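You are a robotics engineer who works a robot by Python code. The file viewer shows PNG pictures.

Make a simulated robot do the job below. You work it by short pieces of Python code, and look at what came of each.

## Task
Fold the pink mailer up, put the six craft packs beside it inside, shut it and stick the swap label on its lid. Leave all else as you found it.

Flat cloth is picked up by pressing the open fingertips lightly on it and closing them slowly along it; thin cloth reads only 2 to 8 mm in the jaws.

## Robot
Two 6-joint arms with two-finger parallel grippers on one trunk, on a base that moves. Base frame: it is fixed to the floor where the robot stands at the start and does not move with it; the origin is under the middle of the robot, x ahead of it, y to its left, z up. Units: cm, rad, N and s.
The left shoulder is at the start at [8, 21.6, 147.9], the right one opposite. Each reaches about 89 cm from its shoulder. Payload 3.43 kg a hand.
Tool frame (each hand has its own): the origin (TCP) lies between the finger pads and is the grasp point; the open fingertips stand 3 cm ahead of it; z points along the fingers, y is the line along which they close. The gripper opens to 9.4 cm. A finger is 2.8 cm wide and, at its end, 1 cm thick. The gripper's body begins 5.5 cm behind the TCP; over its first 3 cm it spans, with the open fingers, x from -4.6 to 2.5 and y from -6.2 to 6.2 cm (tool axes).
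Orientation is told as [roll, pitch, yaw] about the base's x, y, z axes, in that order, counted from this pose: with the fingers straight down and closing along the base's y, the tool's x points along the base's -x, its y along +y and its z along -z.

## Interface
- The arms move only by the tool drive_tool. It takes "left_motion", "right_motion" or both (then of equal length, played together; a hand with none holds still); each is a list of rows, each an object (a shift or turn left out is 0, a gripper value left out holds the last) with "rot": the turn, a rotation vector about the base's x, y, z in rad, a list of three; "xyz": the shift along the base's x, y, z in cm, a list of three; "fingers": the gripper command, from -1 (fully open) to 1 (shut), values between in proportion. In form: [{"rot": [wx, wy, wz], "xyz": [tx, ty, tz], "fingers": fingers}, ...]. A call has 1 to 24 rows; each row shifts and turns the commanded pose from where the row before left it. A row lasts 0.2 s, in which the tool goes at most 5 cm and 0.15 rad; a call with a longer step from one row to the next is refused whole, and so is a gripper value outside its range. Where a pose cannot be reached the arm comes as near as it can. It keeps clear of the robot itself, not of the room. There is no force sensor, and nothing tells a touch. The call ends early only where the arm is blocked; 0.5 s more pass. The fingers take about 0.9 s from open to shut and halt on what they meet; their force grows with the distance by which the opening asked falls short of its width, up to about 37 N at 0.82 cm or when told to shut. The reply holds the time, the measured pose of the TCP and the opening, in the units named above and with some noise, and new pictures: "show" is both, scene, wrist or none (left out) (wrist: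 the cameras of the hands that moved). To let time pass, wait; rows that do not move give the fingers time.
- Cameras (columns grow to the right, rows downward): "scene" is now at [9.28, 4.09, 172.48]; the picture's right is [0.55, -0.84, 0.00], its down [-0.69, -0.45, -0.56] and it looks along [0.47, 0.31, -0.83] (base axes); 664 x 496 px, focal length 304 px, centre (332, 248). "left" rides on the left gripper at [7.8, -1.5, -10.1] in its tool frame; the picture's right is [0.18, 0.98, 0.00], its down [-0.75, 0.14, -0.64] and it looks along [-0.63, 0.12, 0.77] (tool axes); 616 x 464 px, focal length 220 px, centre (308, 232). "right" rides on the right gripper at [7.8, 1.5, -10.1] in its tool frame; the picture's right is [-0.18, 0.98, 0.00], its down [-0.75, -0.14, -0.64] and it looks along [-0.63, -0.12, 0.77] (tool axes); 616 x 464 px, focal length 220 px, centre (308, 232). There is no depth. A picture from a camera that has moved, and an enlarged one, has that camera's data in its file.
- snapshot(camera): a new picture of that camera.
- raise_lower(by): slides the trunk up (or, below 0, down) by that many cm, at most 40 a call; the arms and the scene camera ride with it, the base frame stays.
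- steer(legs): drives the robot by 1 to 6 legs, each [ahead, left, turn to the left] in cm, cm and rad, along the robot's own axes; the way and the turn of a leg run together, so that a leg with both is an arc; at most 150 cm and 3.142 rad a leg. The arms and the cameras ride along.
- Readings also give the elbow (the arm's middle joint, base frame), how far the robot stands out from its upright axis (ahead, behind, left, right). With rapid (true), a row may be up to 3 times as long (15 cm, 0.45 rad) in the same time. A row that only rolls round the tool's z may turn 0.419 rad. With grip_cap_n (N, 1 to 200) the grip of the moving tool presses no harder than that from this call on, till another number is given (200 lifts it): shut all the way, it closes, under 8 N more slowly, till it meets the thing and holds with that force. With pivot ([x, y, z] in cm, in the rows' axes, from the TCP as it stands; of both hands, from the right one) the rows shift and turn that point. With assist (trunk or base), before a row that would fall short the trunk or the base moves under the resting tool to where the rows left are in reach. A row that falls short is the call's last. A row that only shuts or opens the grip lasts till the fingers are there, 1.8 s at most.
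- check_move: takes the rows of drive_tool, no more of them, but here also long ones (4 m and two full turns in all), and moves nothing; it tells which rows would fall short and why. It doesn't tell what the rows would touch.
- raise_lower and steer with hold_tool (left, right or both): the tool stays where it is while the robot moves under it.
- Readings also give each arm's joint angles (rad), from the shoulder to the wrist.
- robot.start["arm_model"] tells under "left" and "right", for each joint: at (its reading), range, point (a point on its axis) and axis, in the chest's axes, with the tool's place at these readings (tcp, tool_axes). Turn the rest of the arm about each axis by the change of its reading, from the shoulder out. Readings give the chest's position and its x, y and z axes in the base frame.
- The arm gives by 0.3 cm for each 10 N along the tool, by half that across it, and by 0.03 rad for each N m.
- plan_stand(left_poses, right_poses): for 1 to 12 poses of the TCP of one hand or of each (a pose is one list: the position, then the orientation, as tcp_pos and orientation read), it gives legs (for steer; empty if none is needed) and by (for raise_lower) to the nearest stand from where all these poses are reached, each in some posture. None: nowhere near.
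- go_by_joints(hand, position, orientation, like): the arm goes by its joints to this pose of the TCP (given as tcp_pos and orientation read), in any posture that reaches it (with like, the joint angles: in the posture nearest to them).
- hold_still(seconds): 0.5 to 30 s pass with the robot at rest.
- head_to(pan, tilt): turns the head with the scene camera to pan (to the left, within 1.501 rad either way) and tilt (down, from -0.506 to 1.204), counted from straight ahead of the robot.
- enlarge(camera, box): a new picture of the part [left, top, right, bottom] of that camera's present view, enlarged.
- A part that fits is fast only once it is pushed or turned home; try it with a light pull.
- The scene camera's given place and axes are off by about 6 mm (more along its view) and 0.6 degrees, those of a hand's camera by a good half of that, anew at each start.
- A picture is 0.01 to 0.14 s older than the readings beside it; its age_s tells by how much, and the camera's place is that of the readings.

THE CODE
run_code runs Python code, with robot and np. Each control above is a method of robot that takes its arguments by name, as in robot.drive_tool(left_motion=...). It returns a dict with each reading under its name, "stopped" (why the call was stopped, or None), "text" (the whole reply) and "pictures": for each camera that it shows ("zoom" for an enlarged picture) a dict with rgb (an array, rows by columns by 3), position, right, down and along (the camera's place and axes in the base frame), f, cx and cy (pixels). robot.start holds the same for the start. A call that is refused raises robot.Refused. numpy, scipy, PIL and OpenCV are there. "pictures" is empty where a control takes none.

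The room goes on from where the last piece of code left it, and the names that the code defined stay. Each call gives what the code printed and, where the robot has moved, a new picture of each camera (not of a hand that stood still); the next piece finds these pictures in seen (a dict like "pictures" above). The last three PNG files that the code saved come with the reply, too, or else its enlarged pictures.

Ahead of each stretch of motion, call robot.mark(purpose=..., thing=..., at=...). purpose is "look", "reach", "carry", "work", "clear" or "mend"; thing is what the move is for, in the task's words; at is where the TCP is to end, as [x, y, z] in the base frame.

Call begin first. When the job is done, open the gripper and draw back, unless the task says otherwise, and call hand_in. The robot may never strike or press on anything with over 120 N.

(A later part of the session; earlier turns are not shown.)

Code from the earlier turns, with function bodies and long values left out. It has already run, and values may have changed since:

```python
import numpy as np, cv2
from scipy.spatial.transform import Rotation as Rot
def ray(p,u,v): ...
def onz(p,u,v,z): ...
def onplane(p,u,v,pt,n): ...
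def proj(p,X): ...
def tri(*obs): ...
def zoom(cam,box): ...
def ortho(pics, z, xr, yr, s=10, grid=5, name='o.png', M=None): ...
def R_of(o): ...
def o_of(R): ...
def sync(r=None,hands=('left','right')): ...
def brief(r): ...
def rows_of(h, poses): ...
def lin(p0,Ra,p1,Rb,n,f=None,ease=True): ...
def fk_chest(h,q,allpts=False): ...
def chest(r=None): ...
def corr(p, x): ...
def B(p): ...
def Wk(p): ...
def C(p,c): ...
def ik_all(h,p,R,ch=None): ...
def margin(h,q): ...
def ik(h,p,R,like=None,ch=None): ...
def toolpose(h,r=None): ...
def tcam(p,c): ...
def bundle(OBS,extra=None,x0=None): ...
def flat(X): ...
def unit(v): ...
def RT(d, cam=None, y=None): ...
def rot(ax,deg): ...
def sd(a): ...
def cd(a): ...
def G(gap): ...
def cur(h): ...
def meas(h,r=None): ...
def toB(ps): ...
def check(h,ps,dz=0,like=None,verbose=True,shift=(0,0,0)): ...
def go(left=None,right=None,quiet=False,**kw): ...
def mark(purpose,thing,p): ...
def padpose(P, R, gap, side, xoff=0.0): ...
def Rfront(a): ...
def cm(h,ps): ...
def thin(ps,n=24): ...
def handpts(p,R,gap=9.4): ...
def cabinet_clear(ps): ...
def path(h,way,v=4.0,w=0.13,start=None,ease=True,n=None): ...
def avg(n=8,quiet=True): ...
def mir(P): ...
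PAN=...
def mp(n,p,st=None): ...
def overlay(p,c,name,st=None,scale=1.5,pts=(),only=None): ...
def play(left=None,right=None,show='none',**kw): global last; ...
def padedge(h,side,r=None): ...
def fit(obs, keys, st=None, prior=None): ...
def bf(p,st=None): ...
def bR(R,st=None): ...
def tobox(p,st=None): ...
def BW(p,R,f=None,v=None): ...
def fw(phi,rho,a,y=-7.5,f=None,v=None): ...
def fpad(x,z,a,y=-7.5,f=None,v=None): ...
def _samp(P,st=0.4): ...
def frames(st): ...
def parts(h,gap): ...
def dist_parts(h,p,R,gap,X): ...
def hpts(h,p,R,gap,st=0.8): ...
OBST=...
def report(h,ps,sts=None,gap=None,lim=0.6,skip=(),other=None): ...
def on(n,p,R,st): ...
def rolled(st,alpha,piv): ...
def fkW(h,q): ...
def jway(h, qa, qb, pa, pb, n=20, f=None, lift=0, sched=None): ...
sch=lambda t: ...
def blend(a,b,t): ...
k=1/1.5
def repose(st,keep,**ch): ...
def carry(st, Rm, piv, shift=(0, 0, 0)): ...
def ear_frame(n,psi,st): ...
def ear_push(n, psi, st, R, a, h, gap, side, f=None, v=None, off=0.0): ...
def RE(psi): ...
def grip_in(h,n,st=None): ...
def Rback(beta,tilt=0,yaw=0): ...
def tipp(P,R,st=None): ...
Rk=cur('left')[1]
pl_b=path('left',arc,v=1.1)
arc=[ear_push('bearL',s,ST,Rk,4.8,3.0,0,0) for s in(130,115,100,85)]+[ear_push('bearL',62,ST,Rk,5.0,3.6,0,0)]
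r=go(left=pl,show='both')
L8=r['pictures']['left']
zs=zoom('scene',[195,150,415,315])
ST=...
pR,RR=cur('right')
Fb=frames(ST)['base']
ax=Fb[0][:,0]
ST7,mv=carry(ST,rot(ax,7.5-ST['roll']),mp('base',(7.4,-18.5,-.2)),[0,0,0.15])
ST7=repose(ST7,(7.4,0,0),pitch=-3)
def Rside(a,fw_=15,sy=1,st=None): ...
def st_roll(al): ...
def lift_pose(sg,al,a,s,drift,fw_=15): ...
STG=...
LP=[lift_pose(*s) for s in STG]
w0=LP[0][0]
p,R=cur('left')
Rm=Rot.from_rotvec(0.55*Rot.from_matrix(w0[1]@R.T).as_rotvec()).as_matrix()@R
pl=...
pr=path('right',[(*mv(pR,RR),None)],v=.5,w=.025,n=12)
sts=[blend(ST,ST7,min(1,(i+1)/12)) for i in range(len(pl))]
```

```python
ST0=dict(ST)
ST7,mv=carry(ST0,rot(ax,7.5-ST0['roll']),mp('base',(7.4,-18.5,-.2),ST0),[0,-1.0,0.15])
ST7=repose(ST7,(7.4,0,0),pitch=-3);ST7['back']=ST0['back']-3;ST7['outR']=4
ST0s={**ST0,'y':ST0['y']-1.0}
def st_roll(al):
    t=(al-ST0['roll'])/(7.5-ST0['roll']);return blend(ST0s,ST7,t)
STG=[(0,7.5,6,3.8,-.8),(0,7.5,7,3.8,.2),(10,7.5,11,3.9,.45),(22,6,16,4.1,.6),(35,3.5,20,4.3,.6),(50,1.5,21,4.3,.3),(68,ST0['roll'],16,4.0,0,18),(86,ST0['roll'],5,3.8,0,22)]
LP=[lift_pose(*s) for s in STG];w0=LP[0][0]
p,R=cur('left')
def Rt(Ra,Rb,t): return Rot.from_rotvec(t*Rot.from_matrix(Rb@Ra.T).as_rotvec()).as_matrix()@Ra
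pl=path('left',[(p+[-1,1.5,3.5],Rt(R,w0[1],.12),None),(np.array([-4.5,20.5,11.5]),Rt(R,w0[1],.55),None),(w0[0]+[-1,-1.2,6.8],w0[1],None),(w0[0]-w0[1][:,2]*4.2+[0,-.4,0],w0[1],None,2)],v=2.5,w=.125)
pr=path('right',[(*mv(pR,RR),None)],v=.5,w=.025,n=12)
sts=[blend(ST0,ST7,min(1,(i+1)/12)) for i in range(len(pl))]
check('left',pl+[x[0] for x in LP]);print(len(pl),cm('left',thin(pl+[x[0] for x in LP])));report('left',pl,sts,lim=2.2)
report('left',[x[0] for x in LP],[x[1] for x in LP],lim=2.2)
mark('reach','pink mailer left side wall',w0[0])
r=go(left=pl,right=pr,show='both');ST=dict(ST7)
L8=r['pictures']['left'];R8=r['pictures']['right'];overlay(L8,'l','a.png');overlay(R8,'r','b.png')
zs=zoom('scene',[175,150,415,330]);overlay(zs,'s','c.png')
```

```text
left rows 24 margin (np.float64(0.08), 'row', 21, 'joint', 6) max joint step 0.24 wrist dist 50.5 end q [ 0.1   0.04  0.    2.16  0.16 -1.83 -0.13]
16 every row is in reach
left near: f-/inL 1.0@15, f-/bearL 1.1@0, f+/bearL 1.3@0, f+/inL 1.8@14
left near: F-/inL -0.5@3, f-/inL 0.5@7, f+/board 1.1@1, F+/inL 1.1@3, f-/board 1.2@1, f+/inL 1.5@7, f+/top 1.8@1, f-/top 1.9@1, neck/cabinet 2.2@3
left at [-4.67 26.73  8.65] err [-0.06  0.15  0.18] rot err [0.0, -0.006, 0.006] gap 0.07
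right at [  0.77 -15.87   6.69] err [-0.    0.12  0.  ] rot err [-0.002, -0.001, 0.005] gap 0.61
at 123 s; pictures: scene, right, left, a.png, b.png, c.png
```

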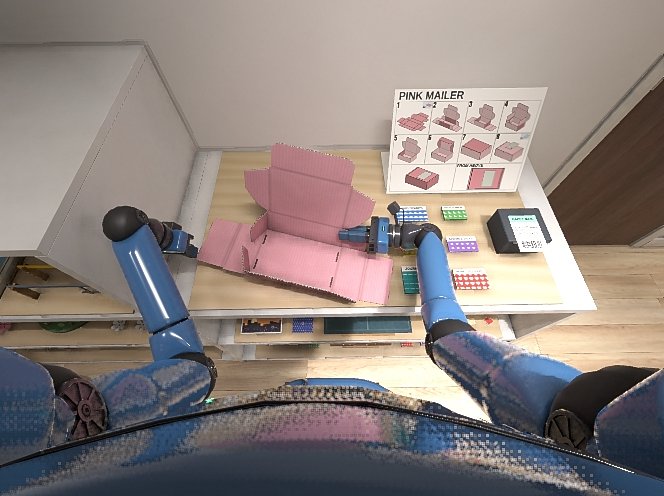

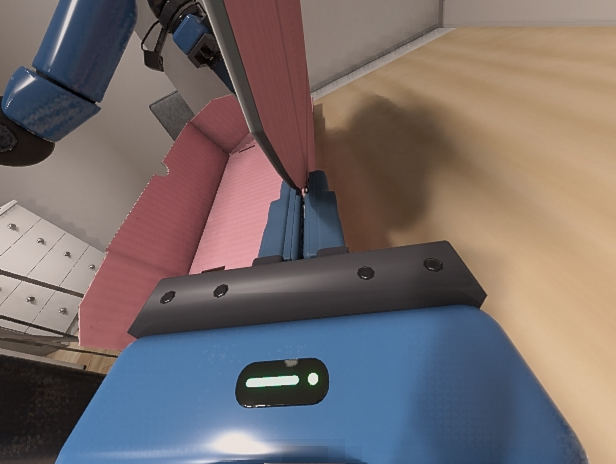

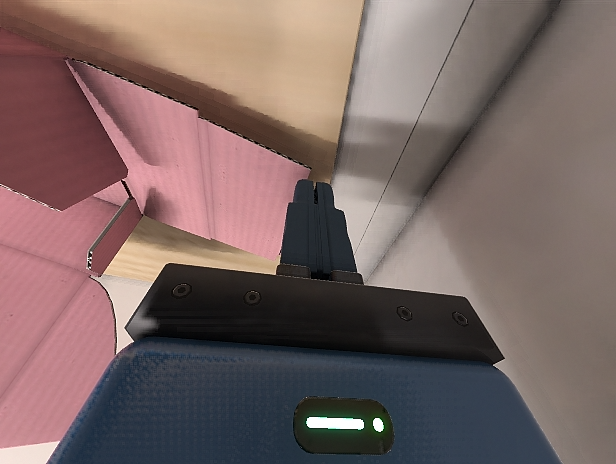

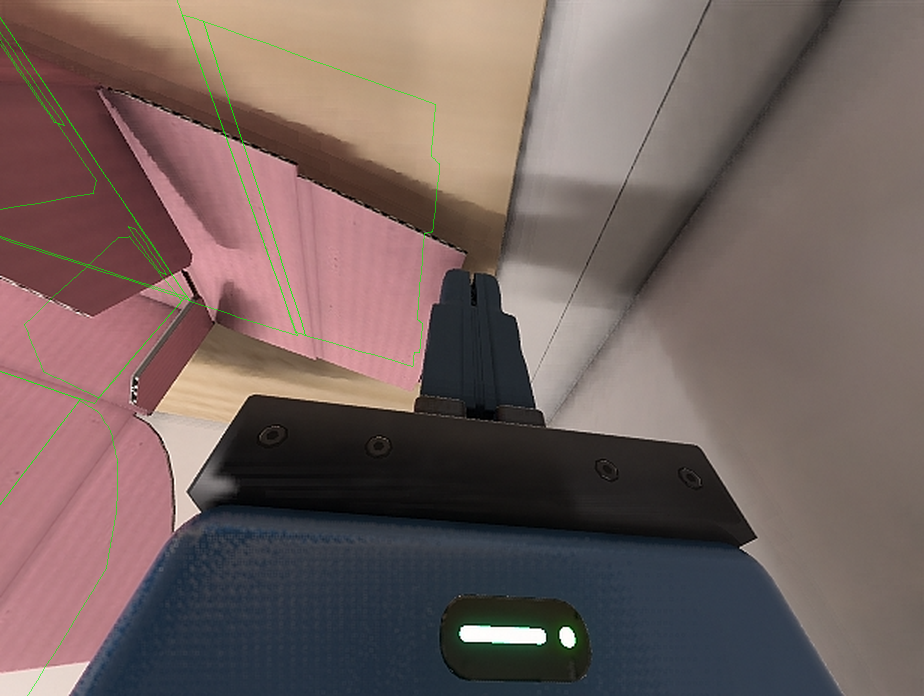

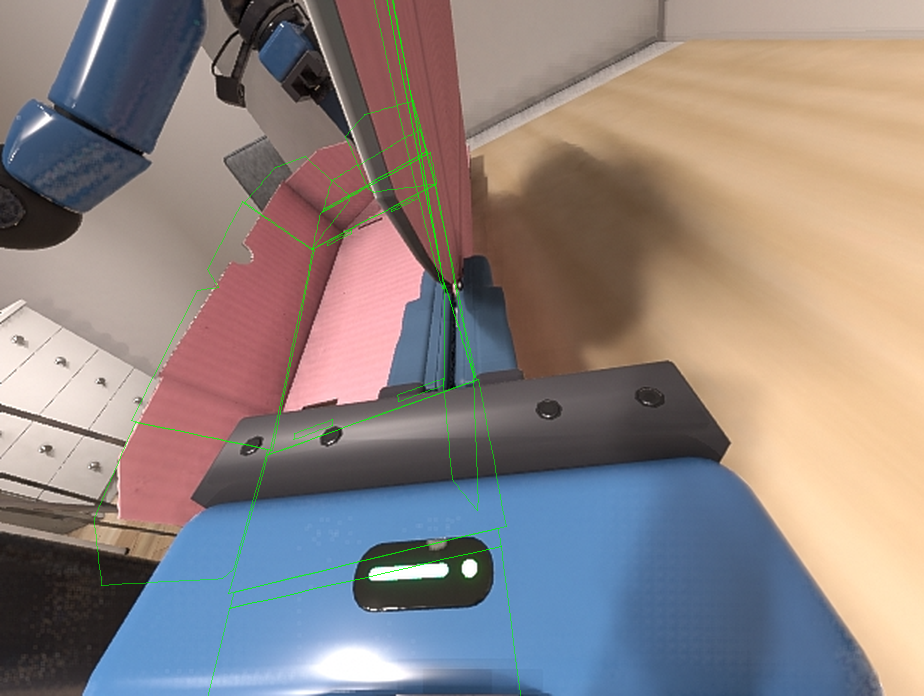

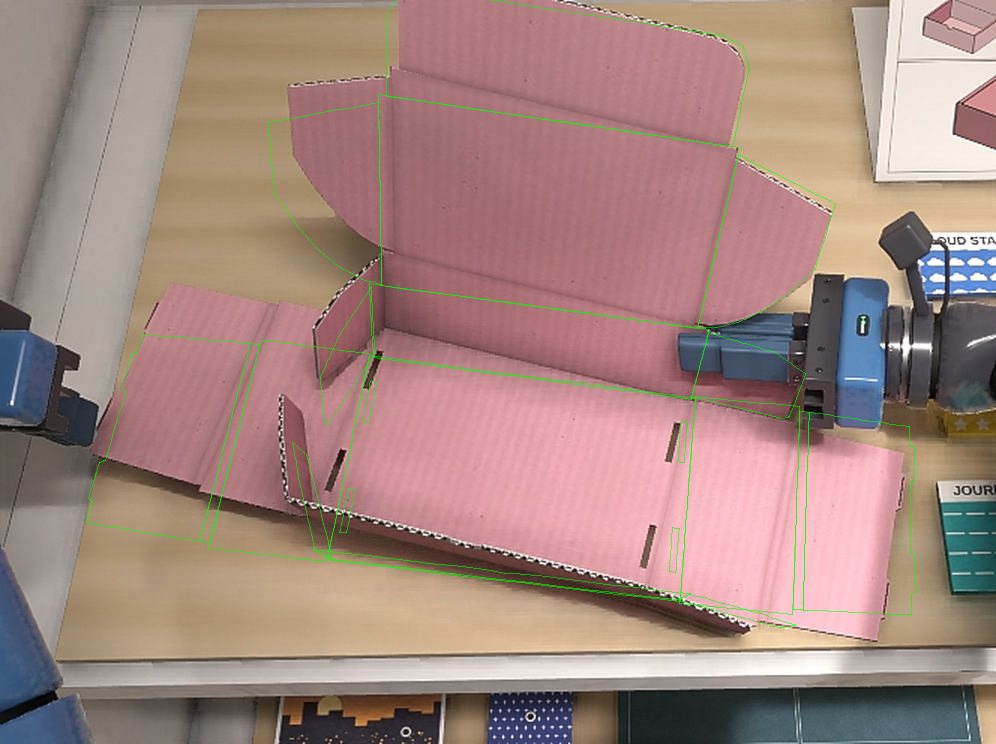

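```python
import inspect
print(ST)
print(STG)
print(cur('left'),cur('right'))
print(pR,RR)
print(PAN.keys())
```

```text
{'x': np.float64(-6.475059586448576), 'y': np.float64(-1.9481643827079385), 'yaw': np.float64(-5.7), 'z': np.float64(2.004538889452267), 'front': 75.97, 'roll': np.float64(7.500000000000001), 'pitch': -3, 'back': 77.74, 'lid': -4.93, 'bearR': 8, 'outR': 4, 'fearR': -8.35, 'outL': -0.4, 'bearL': 73.82, 'fearL': 67.48}
[(0, 7.5, 6, 3.8, -0.8), (0, 7.5, 7, 3.8, 0.2), (10, 7.5, 11, 3.9, 0.45), (22, 6, 16, 4.1, 0.6), (35, 3.5, 20, 4.3, 0.6), (50, 1.5, 21, 4.3, 0.3), (68, 0.92, 16, 4.0, 0, 18), (86, 0.92, 5, 3.8, 0, 22)]
(array([-4.6 , 26.58,  8.47]), array([[-0.96,  0.13,  0.25],
       [ 0.1 ,  0.99, -0.13],
       [-0.26, -0.1 , -0.96]])) (array([  0.77, -15.99,   6.68]), array([[ 0.2 ,  0.97,  0.16],
       [ 0.08, -0.18,  0.98],
       [ 0.98, -0.18, -0.12]]))
[  0.85 -14.24   5.91] [[ 0.21  0.96  0.16]
 [ 0.19 -0.2   0.96]
 [ 0.96 -0.17 -0.23]]
dict_keys(['base', 'front', 'back', 'lid', 'flap', 'wingL', 'fearL', 'bearL', 'outL', 'spL', 'inL', 'wingR', 'fearR', 'bearR', 'outR', 'spR', 'inR'])
at 123 s; pictures: none, as the robot has not moved
```

```python
k=1/1.5
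obs=[(zs,'s','inL',(6.8,26.48),169*k,283*k),(zs,'s','inL',(-6.8,26.48),92*k,453*k),
(zs,'s','inR',(6.8,-26.48),904*k,453*k),(zs,'s','inR',(-6.8,-26.48),877*k,640*k),
(zs,'s','lid',(29.15,10.28),391*k,66*k),(zs,'s','lid',(29.15,-10.28),738*k,148*k),
(zs,'s','wingL',(26.2,16.6),288*k,86*k),(zs,'s','wingR',(26.2,-16.6),832*k,211*k),
(zs,'s','back',(14.8,11.07),381*k,251*k),(zs,'s','front',(-14.7,11.07),287*k,499*k),
(L8,'l','inL',(-6.8,26.48),467*k,255*k),(L8,'l','outL',(-7.53,11.35),297*k,165*k)]
S=fit(obs[:-1],['x','y','z','yaw','roll','pitch','front','back','lid','outR','outL'],ST,prior={'outL':.05,'outR':.05,'pitch':.05})
overlay(zs,'s','o1.png',S);overlay(L8,'l','o2.png',S);overlay(R8,'r','o3.png',S)
```

```text
{'x': -4.64, 'y': -1.07, 'z': 1.54, 'yaw': -13.27, 'roll': 5.66, 'pitch': -1.46, 'front': 75.03, 'back': 76.77, 'lid': -2.59, 'outR': 1.39, 'outL': 0.66} res cm [0.07, -0.14, -0.17, -0.13, -0.01, 0.03, 0.09, -0.07, -0.0, 0.04, -0.02, -0.05, 0.04, -0.04, 0.01, 0.07, 0.01, 0.0, -0.02, -0.01, 0.04, -0.28]
at 123 s; pictures: o1.png, o2.png, o3.png
```

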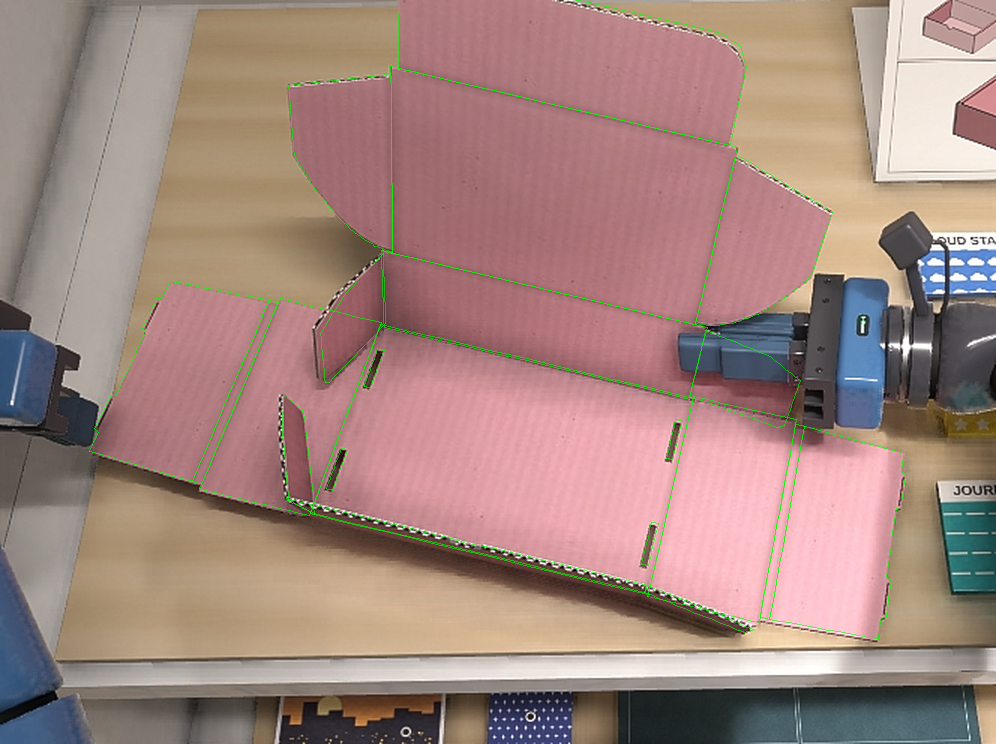

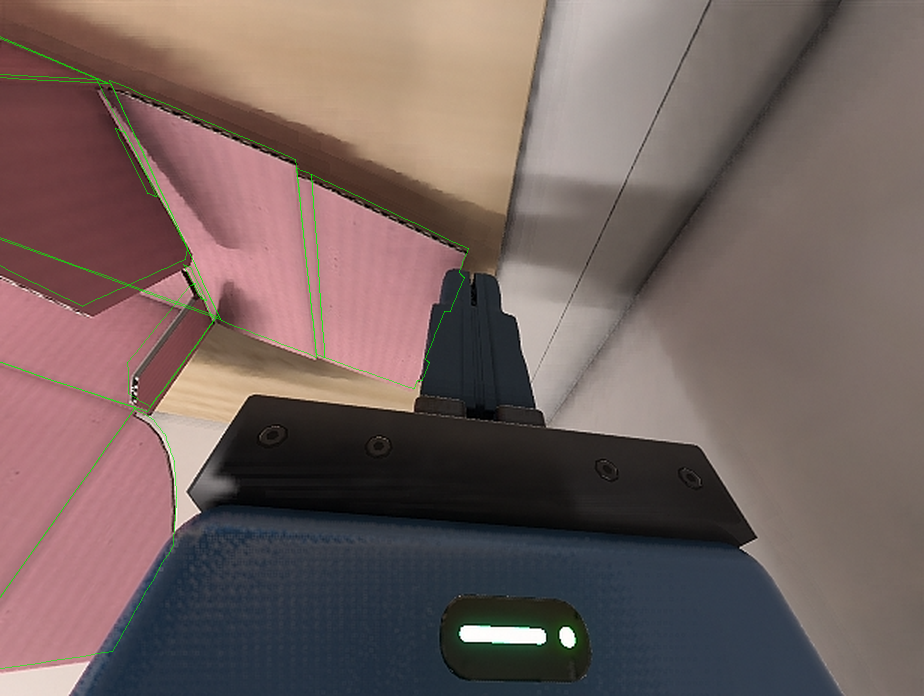

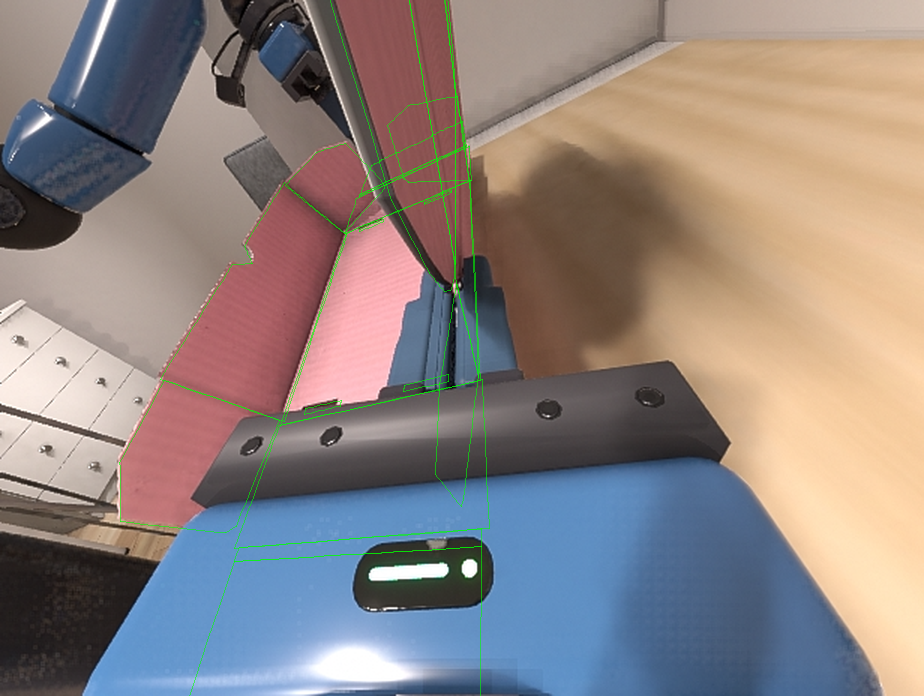

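```python
obs2=obs[:-1]+[(L8,'l','outL',(-7.53,18.73),297*k,161*k),(L8,'l','outL',(7.53,18.73),316*k,357*k),(L8,'l','base',(7.4,11.35),214*k,318*k)]
S=fit(obs2,['x','y','z','yaw','roll','pitch','front','back','lid','outR','outL'],S,prior={'outL':.05,'outR':.05,'pitch':.05})
ST=dict(S);ST7=dict(S)
pc,Rc=cur('right')
pR2=pR+np.array([0,-1,0])
s0,_=carry(S,RR@Rc.T,pc,pR2-pc);print({k_:round(float(s0[k_]),2) for k_ in ['x','y','z','yaw','pitch','roll']})
print(mp('inL',(0,26.48),S),mp('inR',(0,-26.48),S),mp('inR',(-6.8,-26.48),S),mp('base',(-7.4,-11.35),S),mp('base',(7.4,-11.35),S))
print('grip',on('back',pc,Rc,S))
print(OBST)
```

```text
{'x': -4.76, 'y': -1.11, 'z': 1.71, 'yaw': -13.48, 'roll': 5.47, 'pitch': -1.56, 'front': 75.33, 'back': 76.94, 'lid': -2.8, 'outR': 1.37, 'outL': 0.38} res cm [0.13, -0.12, -0.16, -0.11, 0.11, 0.1, 0.15, 0.05, -0.04, 0.01, -0.0, -0.05, -0.0, -0.06, 0.06, 0.08, 0.01, 0.01, -0.07, -0.02, 0.03, -0.3, -0.15, -0.11, -0.06, 0.03, 0.36, 0.22]
{'x': -4.74, 'y': -1.01, 'z': -0.67, 'yaw': -13.28, 'pitch': -2.44, 'roll': -1.05}
[ 1.31 24.53  4.33] [-10.85 -26.78  -0.45] [-17.46 -25.2   -0.64] [-14.56 -10.38   0.43] [ -0.17 -13.83   0.83]
grip (array([ -8.87, -16.  ,  -4.83]), array([[-0.88,  0.3 ,  0.36],
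       [ 0.26, -0.34,  0.9 ],
       [ 0.4 ,  0.89,  0.23]]))
{'board': ((-17.8, -72, -50), (40, 27.8, -0.2)), 'top': ((-19.2, -82, -50), (41, 37, -0.85)), 'cabinet': ((-19.2, 36.4, -50), (43, 90, 35.2)), 'packs': ((-15, -54, -1), (15, -30.2, 1.6)), 'card': ((19.8, -74, -1), (40, -28.6, 32)), 'dispenser': ((-5, -72, -1), (13, -57, 10)), 'wall': ((41, -100, -50), (60, 100, 100))}
at 123 s; pictures: none, as the robot has not moved
```

```python
ST0s=repose(S,(7.4,-12.6),roll=0.3,pitch=0,back=78,outR=0.3);ST0s['z']=0.05
print({k_:round(float(ST0s[k_]),2) for k_ in ['x','y','z','yaw','pitch','roll']})
def st_t(t): return blend(ST0s,ST7,t)
def Rside2(a,fw_=15,yaw=None):
    yaw=ST['yaw'] if yaw is None else yaw
    return rot([0,1,0],-fw_)@rot([0,0,1],yaw)@RT([0,-sd(a),-cd(a)],cam=[-1,0,0])
def lift2(sg,t,a,s,drift,fw_=15,x0=0):
    st={**st_t(t),'outL':sg};F=frames(st)['inL'];E=F[0]@np.array([x0,26.48,-.2])+F[1];R=Rside2(a,fw_)
    tip=E+1.55*R[:,1]+s*R[:,2]-drift*F[0][:,1]
    return (tip-3*R[:,2],R,None),st
for sg,t in [(0,1),(10,1),(22,.8),(35,.5),(50,.2)]:
  for a in (8,12,16,20,25):
    p,st=lift2(sg,t,a,3.6,0);print(sg,a,p[0],end=' ');report('left',[p],st,lim=1.0)
```

```text
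{'x': -4.72, 'y': -1.06, 'z': 0.05, 'yaw': -13.48, 'pitch': 0.0, 'roll': 0.3}
0 8 [ 1.86 25.97  3.34] left near: F-/inL -0.1@0, f+/board 0.2@0, f-/board 0.3@0, f+/top 0.9@0, f-/top 0.9@0, f-/inL 1.0@0
0 12 [ 1.88 25.91  3.24] left near: F-/inL -0.1@0, f+/board 0.1@0, f-/board 0.2@0, f+/top 0.7@0, f-/top 0.9@0, f-/inL 1.0@0
0 16 [ 1.89 25.84  3.14] left near: F-/inL -0.1@0, f+/board -0.1@0, neck/cabinet -0.0@0, f-/board 0.2@0, f+/top 0.6@0, f-/top 0.8@0, f-/inL 1.0@0
0 20 [ 1.89 25.77  3.05] left near: neck/cabinet -1.5@0, f+/board -0.2@0, F-/inL -0.1@0, f-/board 0.1@0, f+/top 0.5@0, f-/top 0.8@0, f-/inL 1.0@0
0 25 [ 1.9  25.68  2.95] left near: neck/cabinet -3.2@0, f+/board -0.3@0, F-/inL -0.1@0, f-/board 0.1@0, f+/top 0.4@0, body/cabinet 0.4@0, f-/top 0.8@0, f-/inL 1.0@0
10 8 [ 1.69 25.54  5.94] left near: F-/inL -0.1@0, f-/inL 1.0@0
10 12 [ 1.7  25.48  5.84] left near: F-/inL -0.1@0, f-/inL 1.0@0
10 16 [ 1.71 25.41  5.74] left near: F-/inL -0.1@0, neck/cabinet 0.4@0, f-/inL 1.0@0
10 20 [ 1.72 25.34  5.65] left near: neck/cabinet -1.0@0, F-/inL -0.1@0, f-/inL 1.0@0
10 25 [ 1.72 25.24  5.54] left near: neck/cabinet -2.7@0, F-/inL -0.1@0, body/cabinet 0.9@0, f-/inL 1.0@0
22 8 [ 1.44 24.58  8.11] left near: F-/inL -0.1@0, f-/inL 1.0@0
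22 12 [ 1.45 24.52  8.01] left near: F-/inL -0.1@0, f-/inL 1.0@0
22 16 [ 1.46 24.46  7.91] left near: F-/inL -0.1@0, f-/inL 1.0@0
22 20 [ 1.46 24.38  7.82] left near: F-/inL -0.1@0, neck/cabinet -0.1@0, f-/inL 0.9@0
22 25 [ 1.47 24.29  7.71] left near: neck/cabinet -1.8@0, F-/inL -0.1@0, f-/inL 0.9@0
35 8 [ 1.11 23.06  9.87] left near: F-/inL -0.0@0, f-/inL 1.0@0
35 12 [ 1.12 23.    9.77] left near: F-/inL -0.1@0, f-/inL 0.9@0
35 16 [ 1.13 22.93  9.67] left near: F-/inL -0.1@0, f-/inL 0.9@0
35 20 [ 1.14 22.86  9.58] left near: F-/inL -0.1@0, f-/inL 0.9@0
35 25 [ 1.14 22.76  9.47] left near: neck/cabinet -0.3@0, F-/inL -0.1@0, f-/inL 0.8@0
50 8 [ 0.61 20.66 11.6 ] left near: F-/inL -0.0@0, f-/inL 0.9@0
50 12 [ 0.63 20.6  11.5 ] left near: F-/inL -0.1@0, f-/inL 0.9@0
50 16 [ 0.64 20.54 11.41] left near: F-/inL -0.1@0, f-/inL 0.8@0
50 20 [ 0.64 20.47 11.32] left near: F-/inL -0.1@0, f-/inL 0.8@0
50 25 [ 0.65 20.37 11.21] left near: F-/inL -0.1@0, f-/inL 0.7@0
at 123 s; pictures: none, as the robot has not moved
```

```python
gp,gR=cur('right');F=frames(ST7)['back'];GR=(F[0].T@(gp-F[1]),F[0].T@gR)
STG=[(0,1,10,3.2,-1.0),(0,1,12,3.25,.25),(10,1,13.5,3.6,.5),(22,.8,17,3.9,.6),(35,.5,21,4.2,.6),(50,.2,22,4.3,.3)]
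LP=[lift2(*s) for s in STG]
p0=LP[0][0]
above=(p0[0]-p0[1][:,2]*3.6+np.array([-1,0.5,0]),p0[1],None)
ps=path('left',[above,(p0[0],p0[1],None,2.5)],v=3.5)+path('left',[LP[1][0],LP[2][0]],v=1.2,start=p0[:2])
report('left',ps,ST,lim=1.0,skip=('inL',));report('left',ps[:5],ST,lim=1.0);check('left',ps)
for p in ps: print(p[0])
for s in STG: print(on('back',*GR,st_t(s[1]))[0])
```

```text
left near: neck/cabinet 0.4@2, f+/board 0.5@5, f-/board 0.6@5, rail/cabinet 0.9@2, body/cabinet 1.0@2
left near: neck/cabinet 0.4@2, f+/board 0.6@4, f-/board 0.7@4, F-/inL 0.9@4, f-/inL 0.9@0, rail/cabinet 0.9@2, body/cabinet 1.0@2
left rows 9 margin (np.float64(0.2), 'row', 0, 'joint', 6) max joint step 0.13 wrist dist 55.6 end q [ 0.42  0.31  0.    1.53  0.29 -1.73 -0.6 ]
[-3.34 26.97  8.15]
[-0.82 27.76  7.5 ]
[ 0.73 27.77  6.26]
[ 1.59 27.24  4.6 ]
[ 2.01 26.98  3.77]
[ 1.89 26.41  3.67]
[ 1.71 25.58  4.01]
[ 1.63 25.18  5.11]
[ 1.59 24.98  5.67]
[  0.77 -15.99   6.68]
[  0.77 -15.99   6.68]
[  0.77 -15.99   6.68]
[  0.8  -15.9    6.55]
[  0.85 -15.75   6.34]
[  0.9  -15.59   6.12]
at 123 s; pictures: none, as the robot has not moved
```

```python
STG[0]=(0,1,7.5,3.2,-0.9);LP=[lift2(*s) for s in STG];p0=LP[0][0]
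above=(p0[0]-p0[1][:,2]*3.6+np.array([-1,0.1,0]),p0[1],None)
ps=path('left',[above,(p0[0],p0[1],None,2.5)],v=3.5)+path('left',[LP[1][0],LP[2][0]],v=1.2,start=p0[:2])
report('left',ps,ST,lim=1.5,skip=('inL',));report('left',ps[:5],ST,lim=1.0);check('left',ps)
mark('work','pink mailer: left side wall',ps[-1][0])
r=go(left=ps,show='both')
zs=zoom('scene',[80,130,480,430]) if False else None
P=r['pictures'];overlay(P['left'],'l','o2.png',LP[2][1]);overlay(P['scene'],'s','o1.png',LP[2][1],scale=2)
```

```text
left near: f+/board 0.5@5, f-/board 0.7@5, f+/top 1.2@5, f-/top 1.3@5
left near: f-/inL 0.6@1, f+/board 0.7@4, f-/board 0.8@4, F-/inL 0.8@4
left rows 9 margin (np.float64(0.2), 'row', 0, 'joint', 6) max joint step 0.11 wrist dist 55.2 end q [ 0.42  0.31  0.    1.53  0.29 -1.73 -0.6 ]
left at [ 1.61 25.12  5.86] err [0.02 0.14 0.19] rot err [0.002, -0.007, 0.004] gap 0.01
at 125 s; pictures: scene, left, o2.png, o1.png
```

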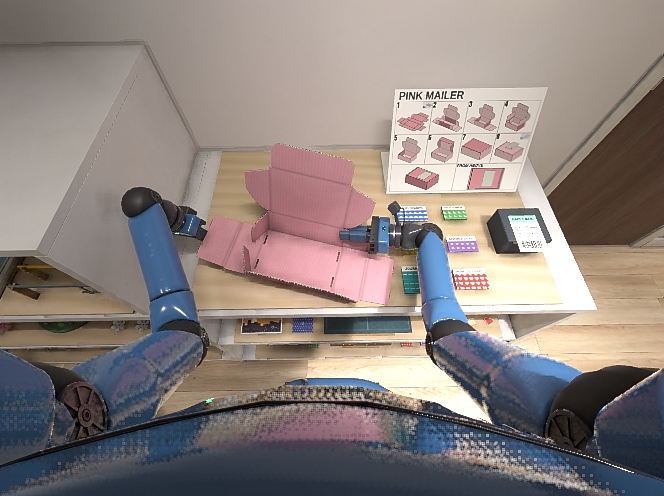

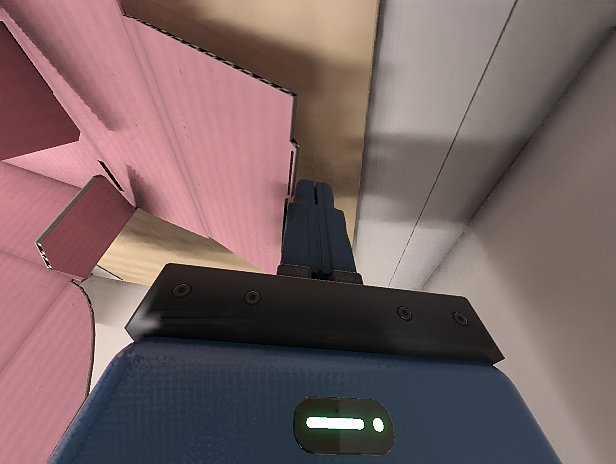

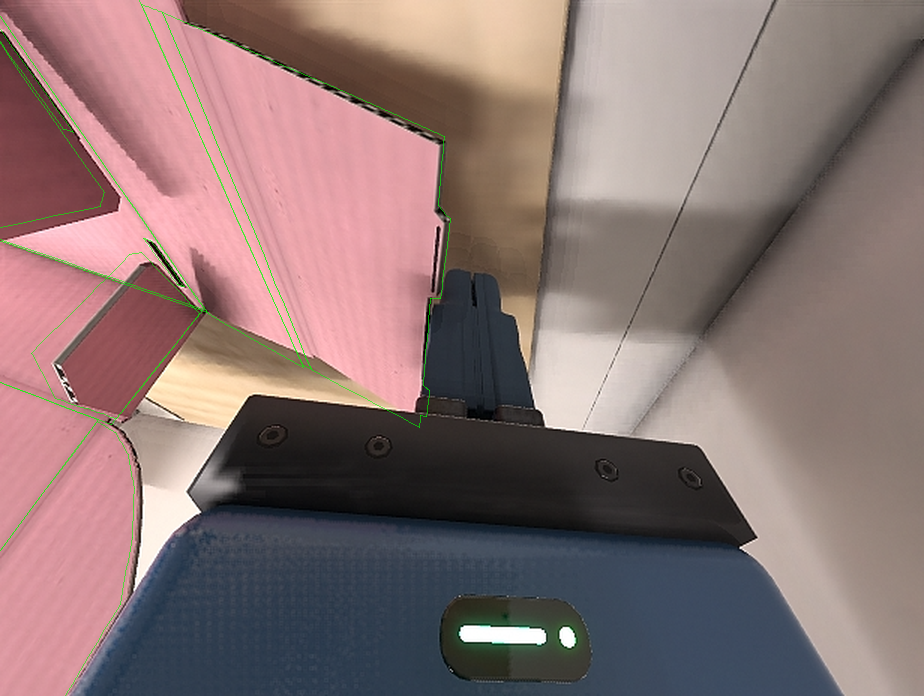

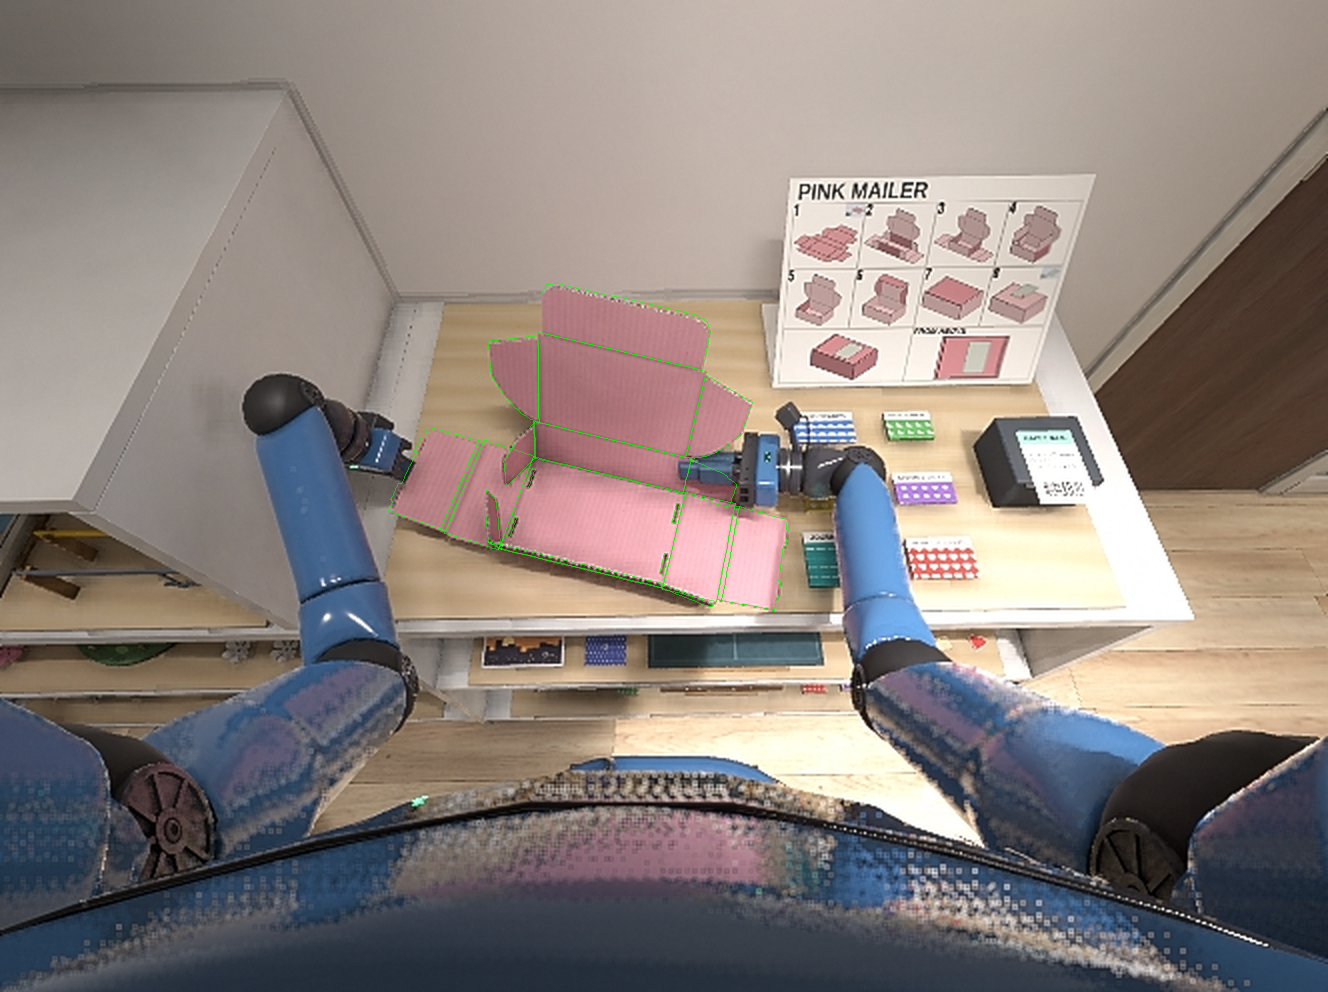

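```python
L9=P['left'];zs=zoom('scene',[180,130,420,310]);
zl=zoom('left',[60,0,360,260])
overlay(zs,'s','o1.png',LP[2][1]);overlay(zl,'l','o2.png',LP[2][1])
```

```text
at 125 s; pictures: o1.png, o2.png
```

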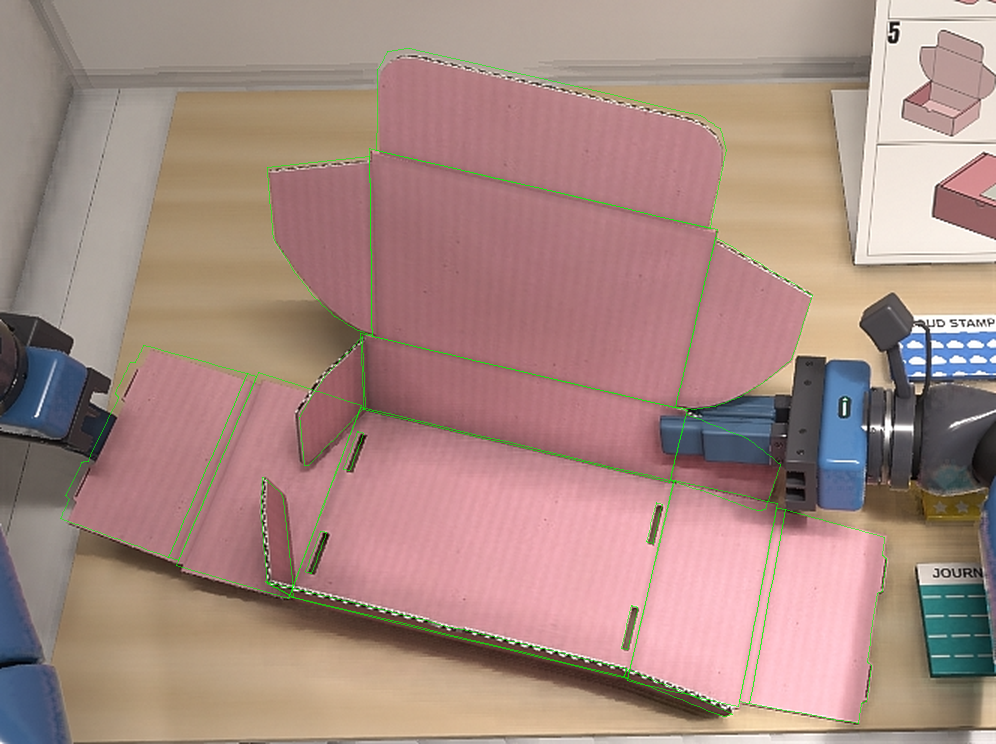

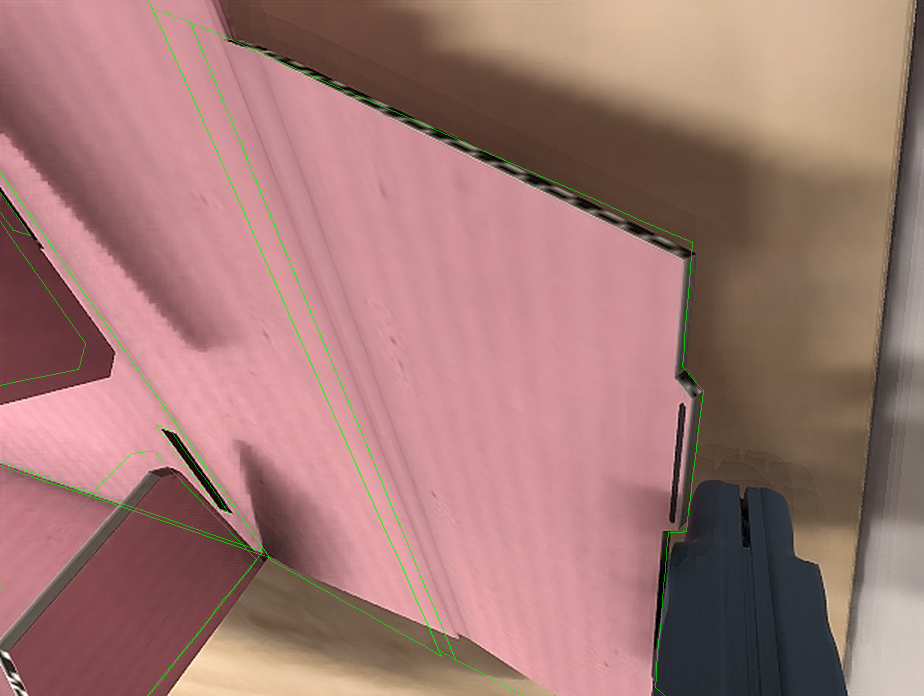

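```python
obs=[(zl,'l','inL',(-6.8,26.48),688*k,258*k),(zl,'l','spL',(-7.17,18.73),229*k,41*k),(zl,'l','outL',(7.53,18.73),458*k,637*k),(zl,'l','base',(7.4,11.35),262*k,556*k),
(zs,'s','inL',(6.8,26.48),152*k,349*k),(zs,'s','inL',(-6.8,26.48),70*k,524*k),(zs,'s','outL',(-7.53,18.73),183*k,571*k),
(zs,'s','inR',(6.8,-26.48),886*k,536*k),(zs,'s','inR',(-6.8,-26.48),859*k,723*k),(zs,'s','back',(14.8,11.07),362*k,336*k),(zs,'s','lid',(29.15,10.28),373*k,152*k),(zs,'s','lid',(29.15,-10.28),716*k,231*k),
(zl,'l','bearL',(8.1,18),168*k,467*k),(zs,'s','bearL',(8.1,18),305*k,465*k),(zl,'l','fearL',(-8.1,18),113*k,352*k),(zl,'l','fearL',(-12.9,18),0*k,0*k)][:-1]
S=fit(obs,['x','y','z','yaw','roll','back','outL','spL','inL','bearL','fearL'],LP[2][1],prior={'spL':.02,'inL':.02,'z':.3})
overlay(zs,'s','o1.png',S);overlay(zl,'l','o2.png',S)
```

```text
{'x': -4.66, 'y': -1.38, 'z': 1.65, 'yaw': -13.82, 'roll': 4.97, 'back': 77.96, 'outL': 3.16, 'spL': 4.53, 'inL': 5.72, 'bearL': 68.94, 'fearL': 58.2} res cm [0.13, -0.18, -0.04, -0.35, -0.02, -0.11, 0.28, 0.05, 0.01, -0.04, -0.09, -0.27, 0.01, -0.19, 0.26, 0.07, 0.23, 0.04, 0.17, -0.1, -0.12, -0.0, 0.18, 0.1, -0.1, -0.14, -0.17, -0.22, 0.16, 0.29]
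at 125 s; pictures: o1.png, o2.png
```

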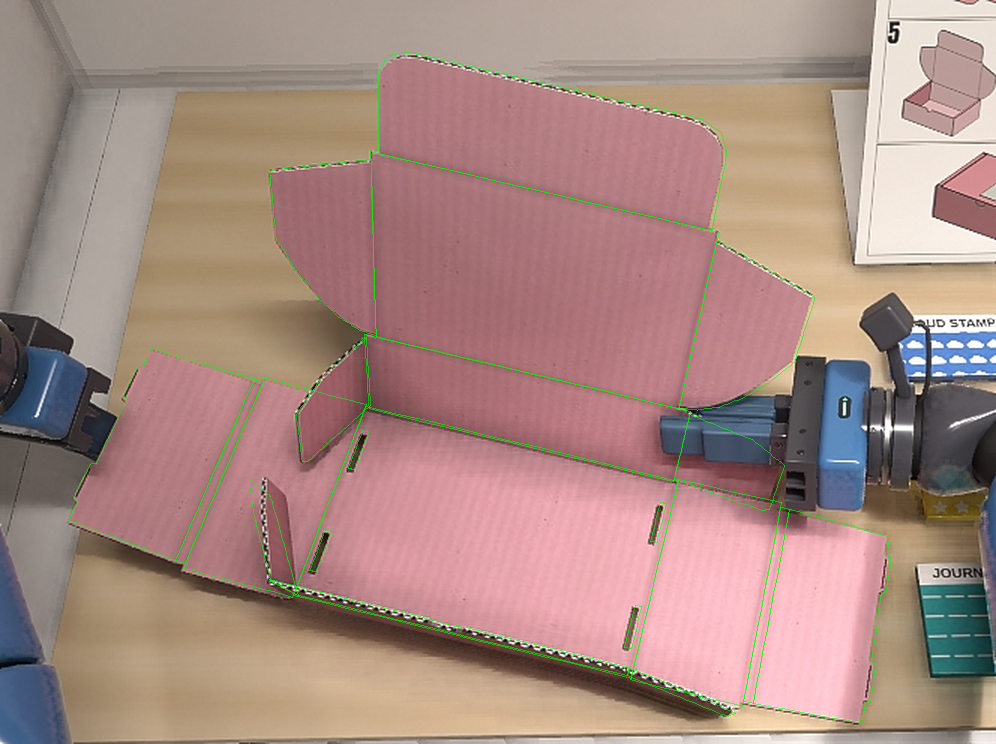

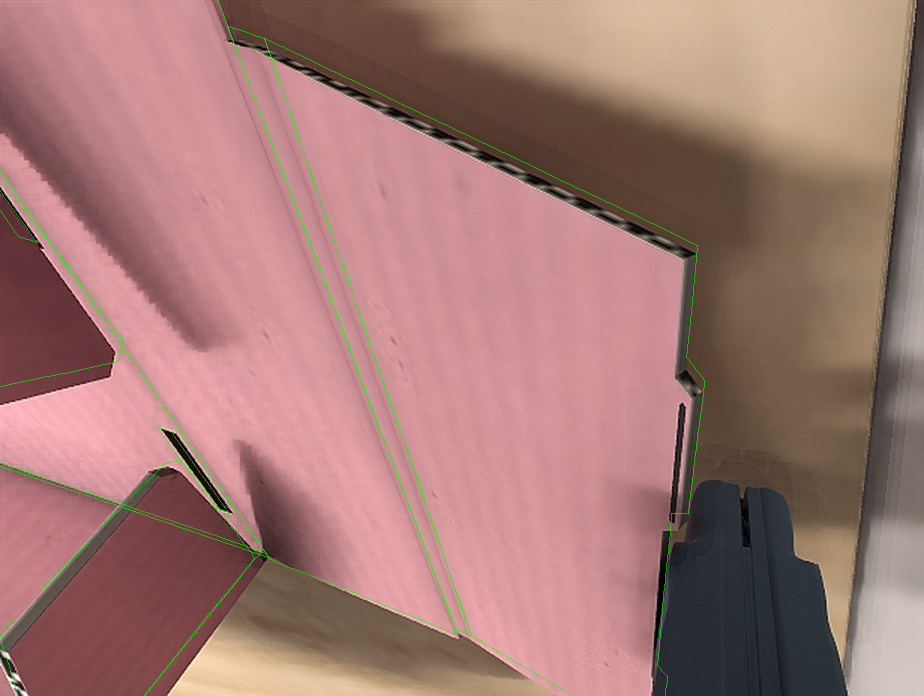

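```python
for d_ in (ST7,ST0s): d_['y']-=0.1
gp,gR=cur('right');F=frames(ST7)['back'];GR=(F[0].T@(gp-F[1]),F[0].T@gR)
def tip_pose(yz,a,gap,st,fw_=15,x0=0,sy=1,Rf=None):
    # inner finger's back tip corner at box (x0, sy*y, z)
    F=frames(st)['base'];R=Rf if Rf is not None else Rside2(a,fw_,st['yaw']);c=F[0]@np.array([x0,sy*yz[0],yz[1]])+F[1]
    o=R[:,1]*np.sign(R[:,1]@F[0][:,1]*sy)
    return (c+o*(1.0+gap/2)-3*R[:,2],R,G(gap) if gap>0.1 else None)
seq=[]
for s in [(22,.8,17,3.9,.6),(35,.5,21,4.2,.6),(50,.2,22,4.3,.5)]:
    p,st=lift2(*s);seq.append((p,st))
seq.append((tip_pose((16.8,9.4),22,0,st_t(0)),{**st_t(0),'outL':50,'spL':15,'inL':15}))
def dense(seq,n,h='left',start=None,st0=None,grip=None):
    # n rows per leg; returns rows for the hand, states
    p,R=start or cur(h);s=st0;out=[];sts=[]
    for i,((q,Q,f),st) in enumerate(seq):
        m=n[i] if hasattr(n,'__len__') else n
        for t in np.arange(1,m+1)/m:
            out.append((p+(q-p)*t,Rt(R,Q,t),f));sts.append(blend(s,st,t))
        p,R,s=q,Q,st
    return out,sts
ps,sts=dense(seq,2,st0=LP[2][1])
pr=[(*on('back',*GR,s),None) for s in sts]
report('left',ps,sts,lim=1.5,skip=('inL',));report('right',pr,sts,lim=1.0,skip=('back','bearR'));check('left',ps);check('right',pr)
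print(np.array([p[0] for p in ps]),pr[-1][0])
```

```text
left near: nothing
right near: f-/wingR 0.3@3, f-/lid 0.4@3, F-/wingR 0.4@2, f+/lid 0.4@3, f+/wingR 0.5@3, F+/wingR 0.5@2
left rows 8 margin (np.float64(0.04), 'row', 7, 'joint', 6) max joint step 0.07 wrist dist 54.0 end q [ 0.33  0.26  0.    1.78  0.44 -1.96 -0.4 ]
right rows 8 margin (np.float64(0.52), 'row', 1, 'joint', 6) max joint step 0.01 wrist dist 62.6 end q [ 0.07  0.28  0.    1.09  1.38 -1.47  1.59]
[[ 1.49 24.36  6.5 ]
 [ 1.39 23.73  7.34]
 [ 1.26 22.9   7.99]
 [ 1.13 22.07  8.64]
 [ 0.91 20.92  9.44]
 [ 0.68 19.77 10.24]
 [-0.15 18.45 11.11]
 [-0.97 17.12 11.99]] [  0.94 -15.48   5.97]
at 125 s; pictures: none, as the robot has not moved
```

```python
seq=[]
for s in [(22,.8,17,3.9,.6,15),(35,.5,21,4.2,.6,17),(50,.2,22,4.3,.5,19)]:
    p,st=lift2(*s);seq.append((p,st))
seq.append((tip_pose((16.8,9.4),22,0,st_t(0),fw_=21),{**st_t(0),'outL':50,'spL':15,'inL':15}))
ps,sts=dense(seq,2,st0=LP[2][1])
pr=[(*on('back',*GR,s),None) for s in sts]
report('left',ps,sts,lim=1.5,skip=('inL',));check('left',ps)
mark('work','pink mailer: left side wall',ps[-1][0])
r=go(left=ps,right=pr,show='both');ST=sts[-1]
P=r['pictures'];zs=zoom('scene',[180,130,420,310]);L9=P['left'];R9=P['right']
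overlay(L9,'l','o2.png',ST);overlay(zs,'s','o1.png',ST);overlay(R9,'r','o3.png',ST)
```

```text
left near: nothing
left rows 8 margin (np.float64(0.13), 'row', 7, 'joint', 6) max joint step 0.08 wrist dist 54.0 end q [ 0.34  0.2   0.    1.85  0.46 -1.88 -0.44]
left at [-1.49 17.15 12.06] err [-0.26  0.03  0.1 ] rot err [0.004, -0.003, 0.005] gap 0.04
right at [  0.92 -15.45   5.96] err [-0.02  0.03 -0.01] rot err [-0.004, -0.003, 0.008] gap 0.61
at 127 s; pictures: scene, right, left, o2.png, o1.png, o3.png
```

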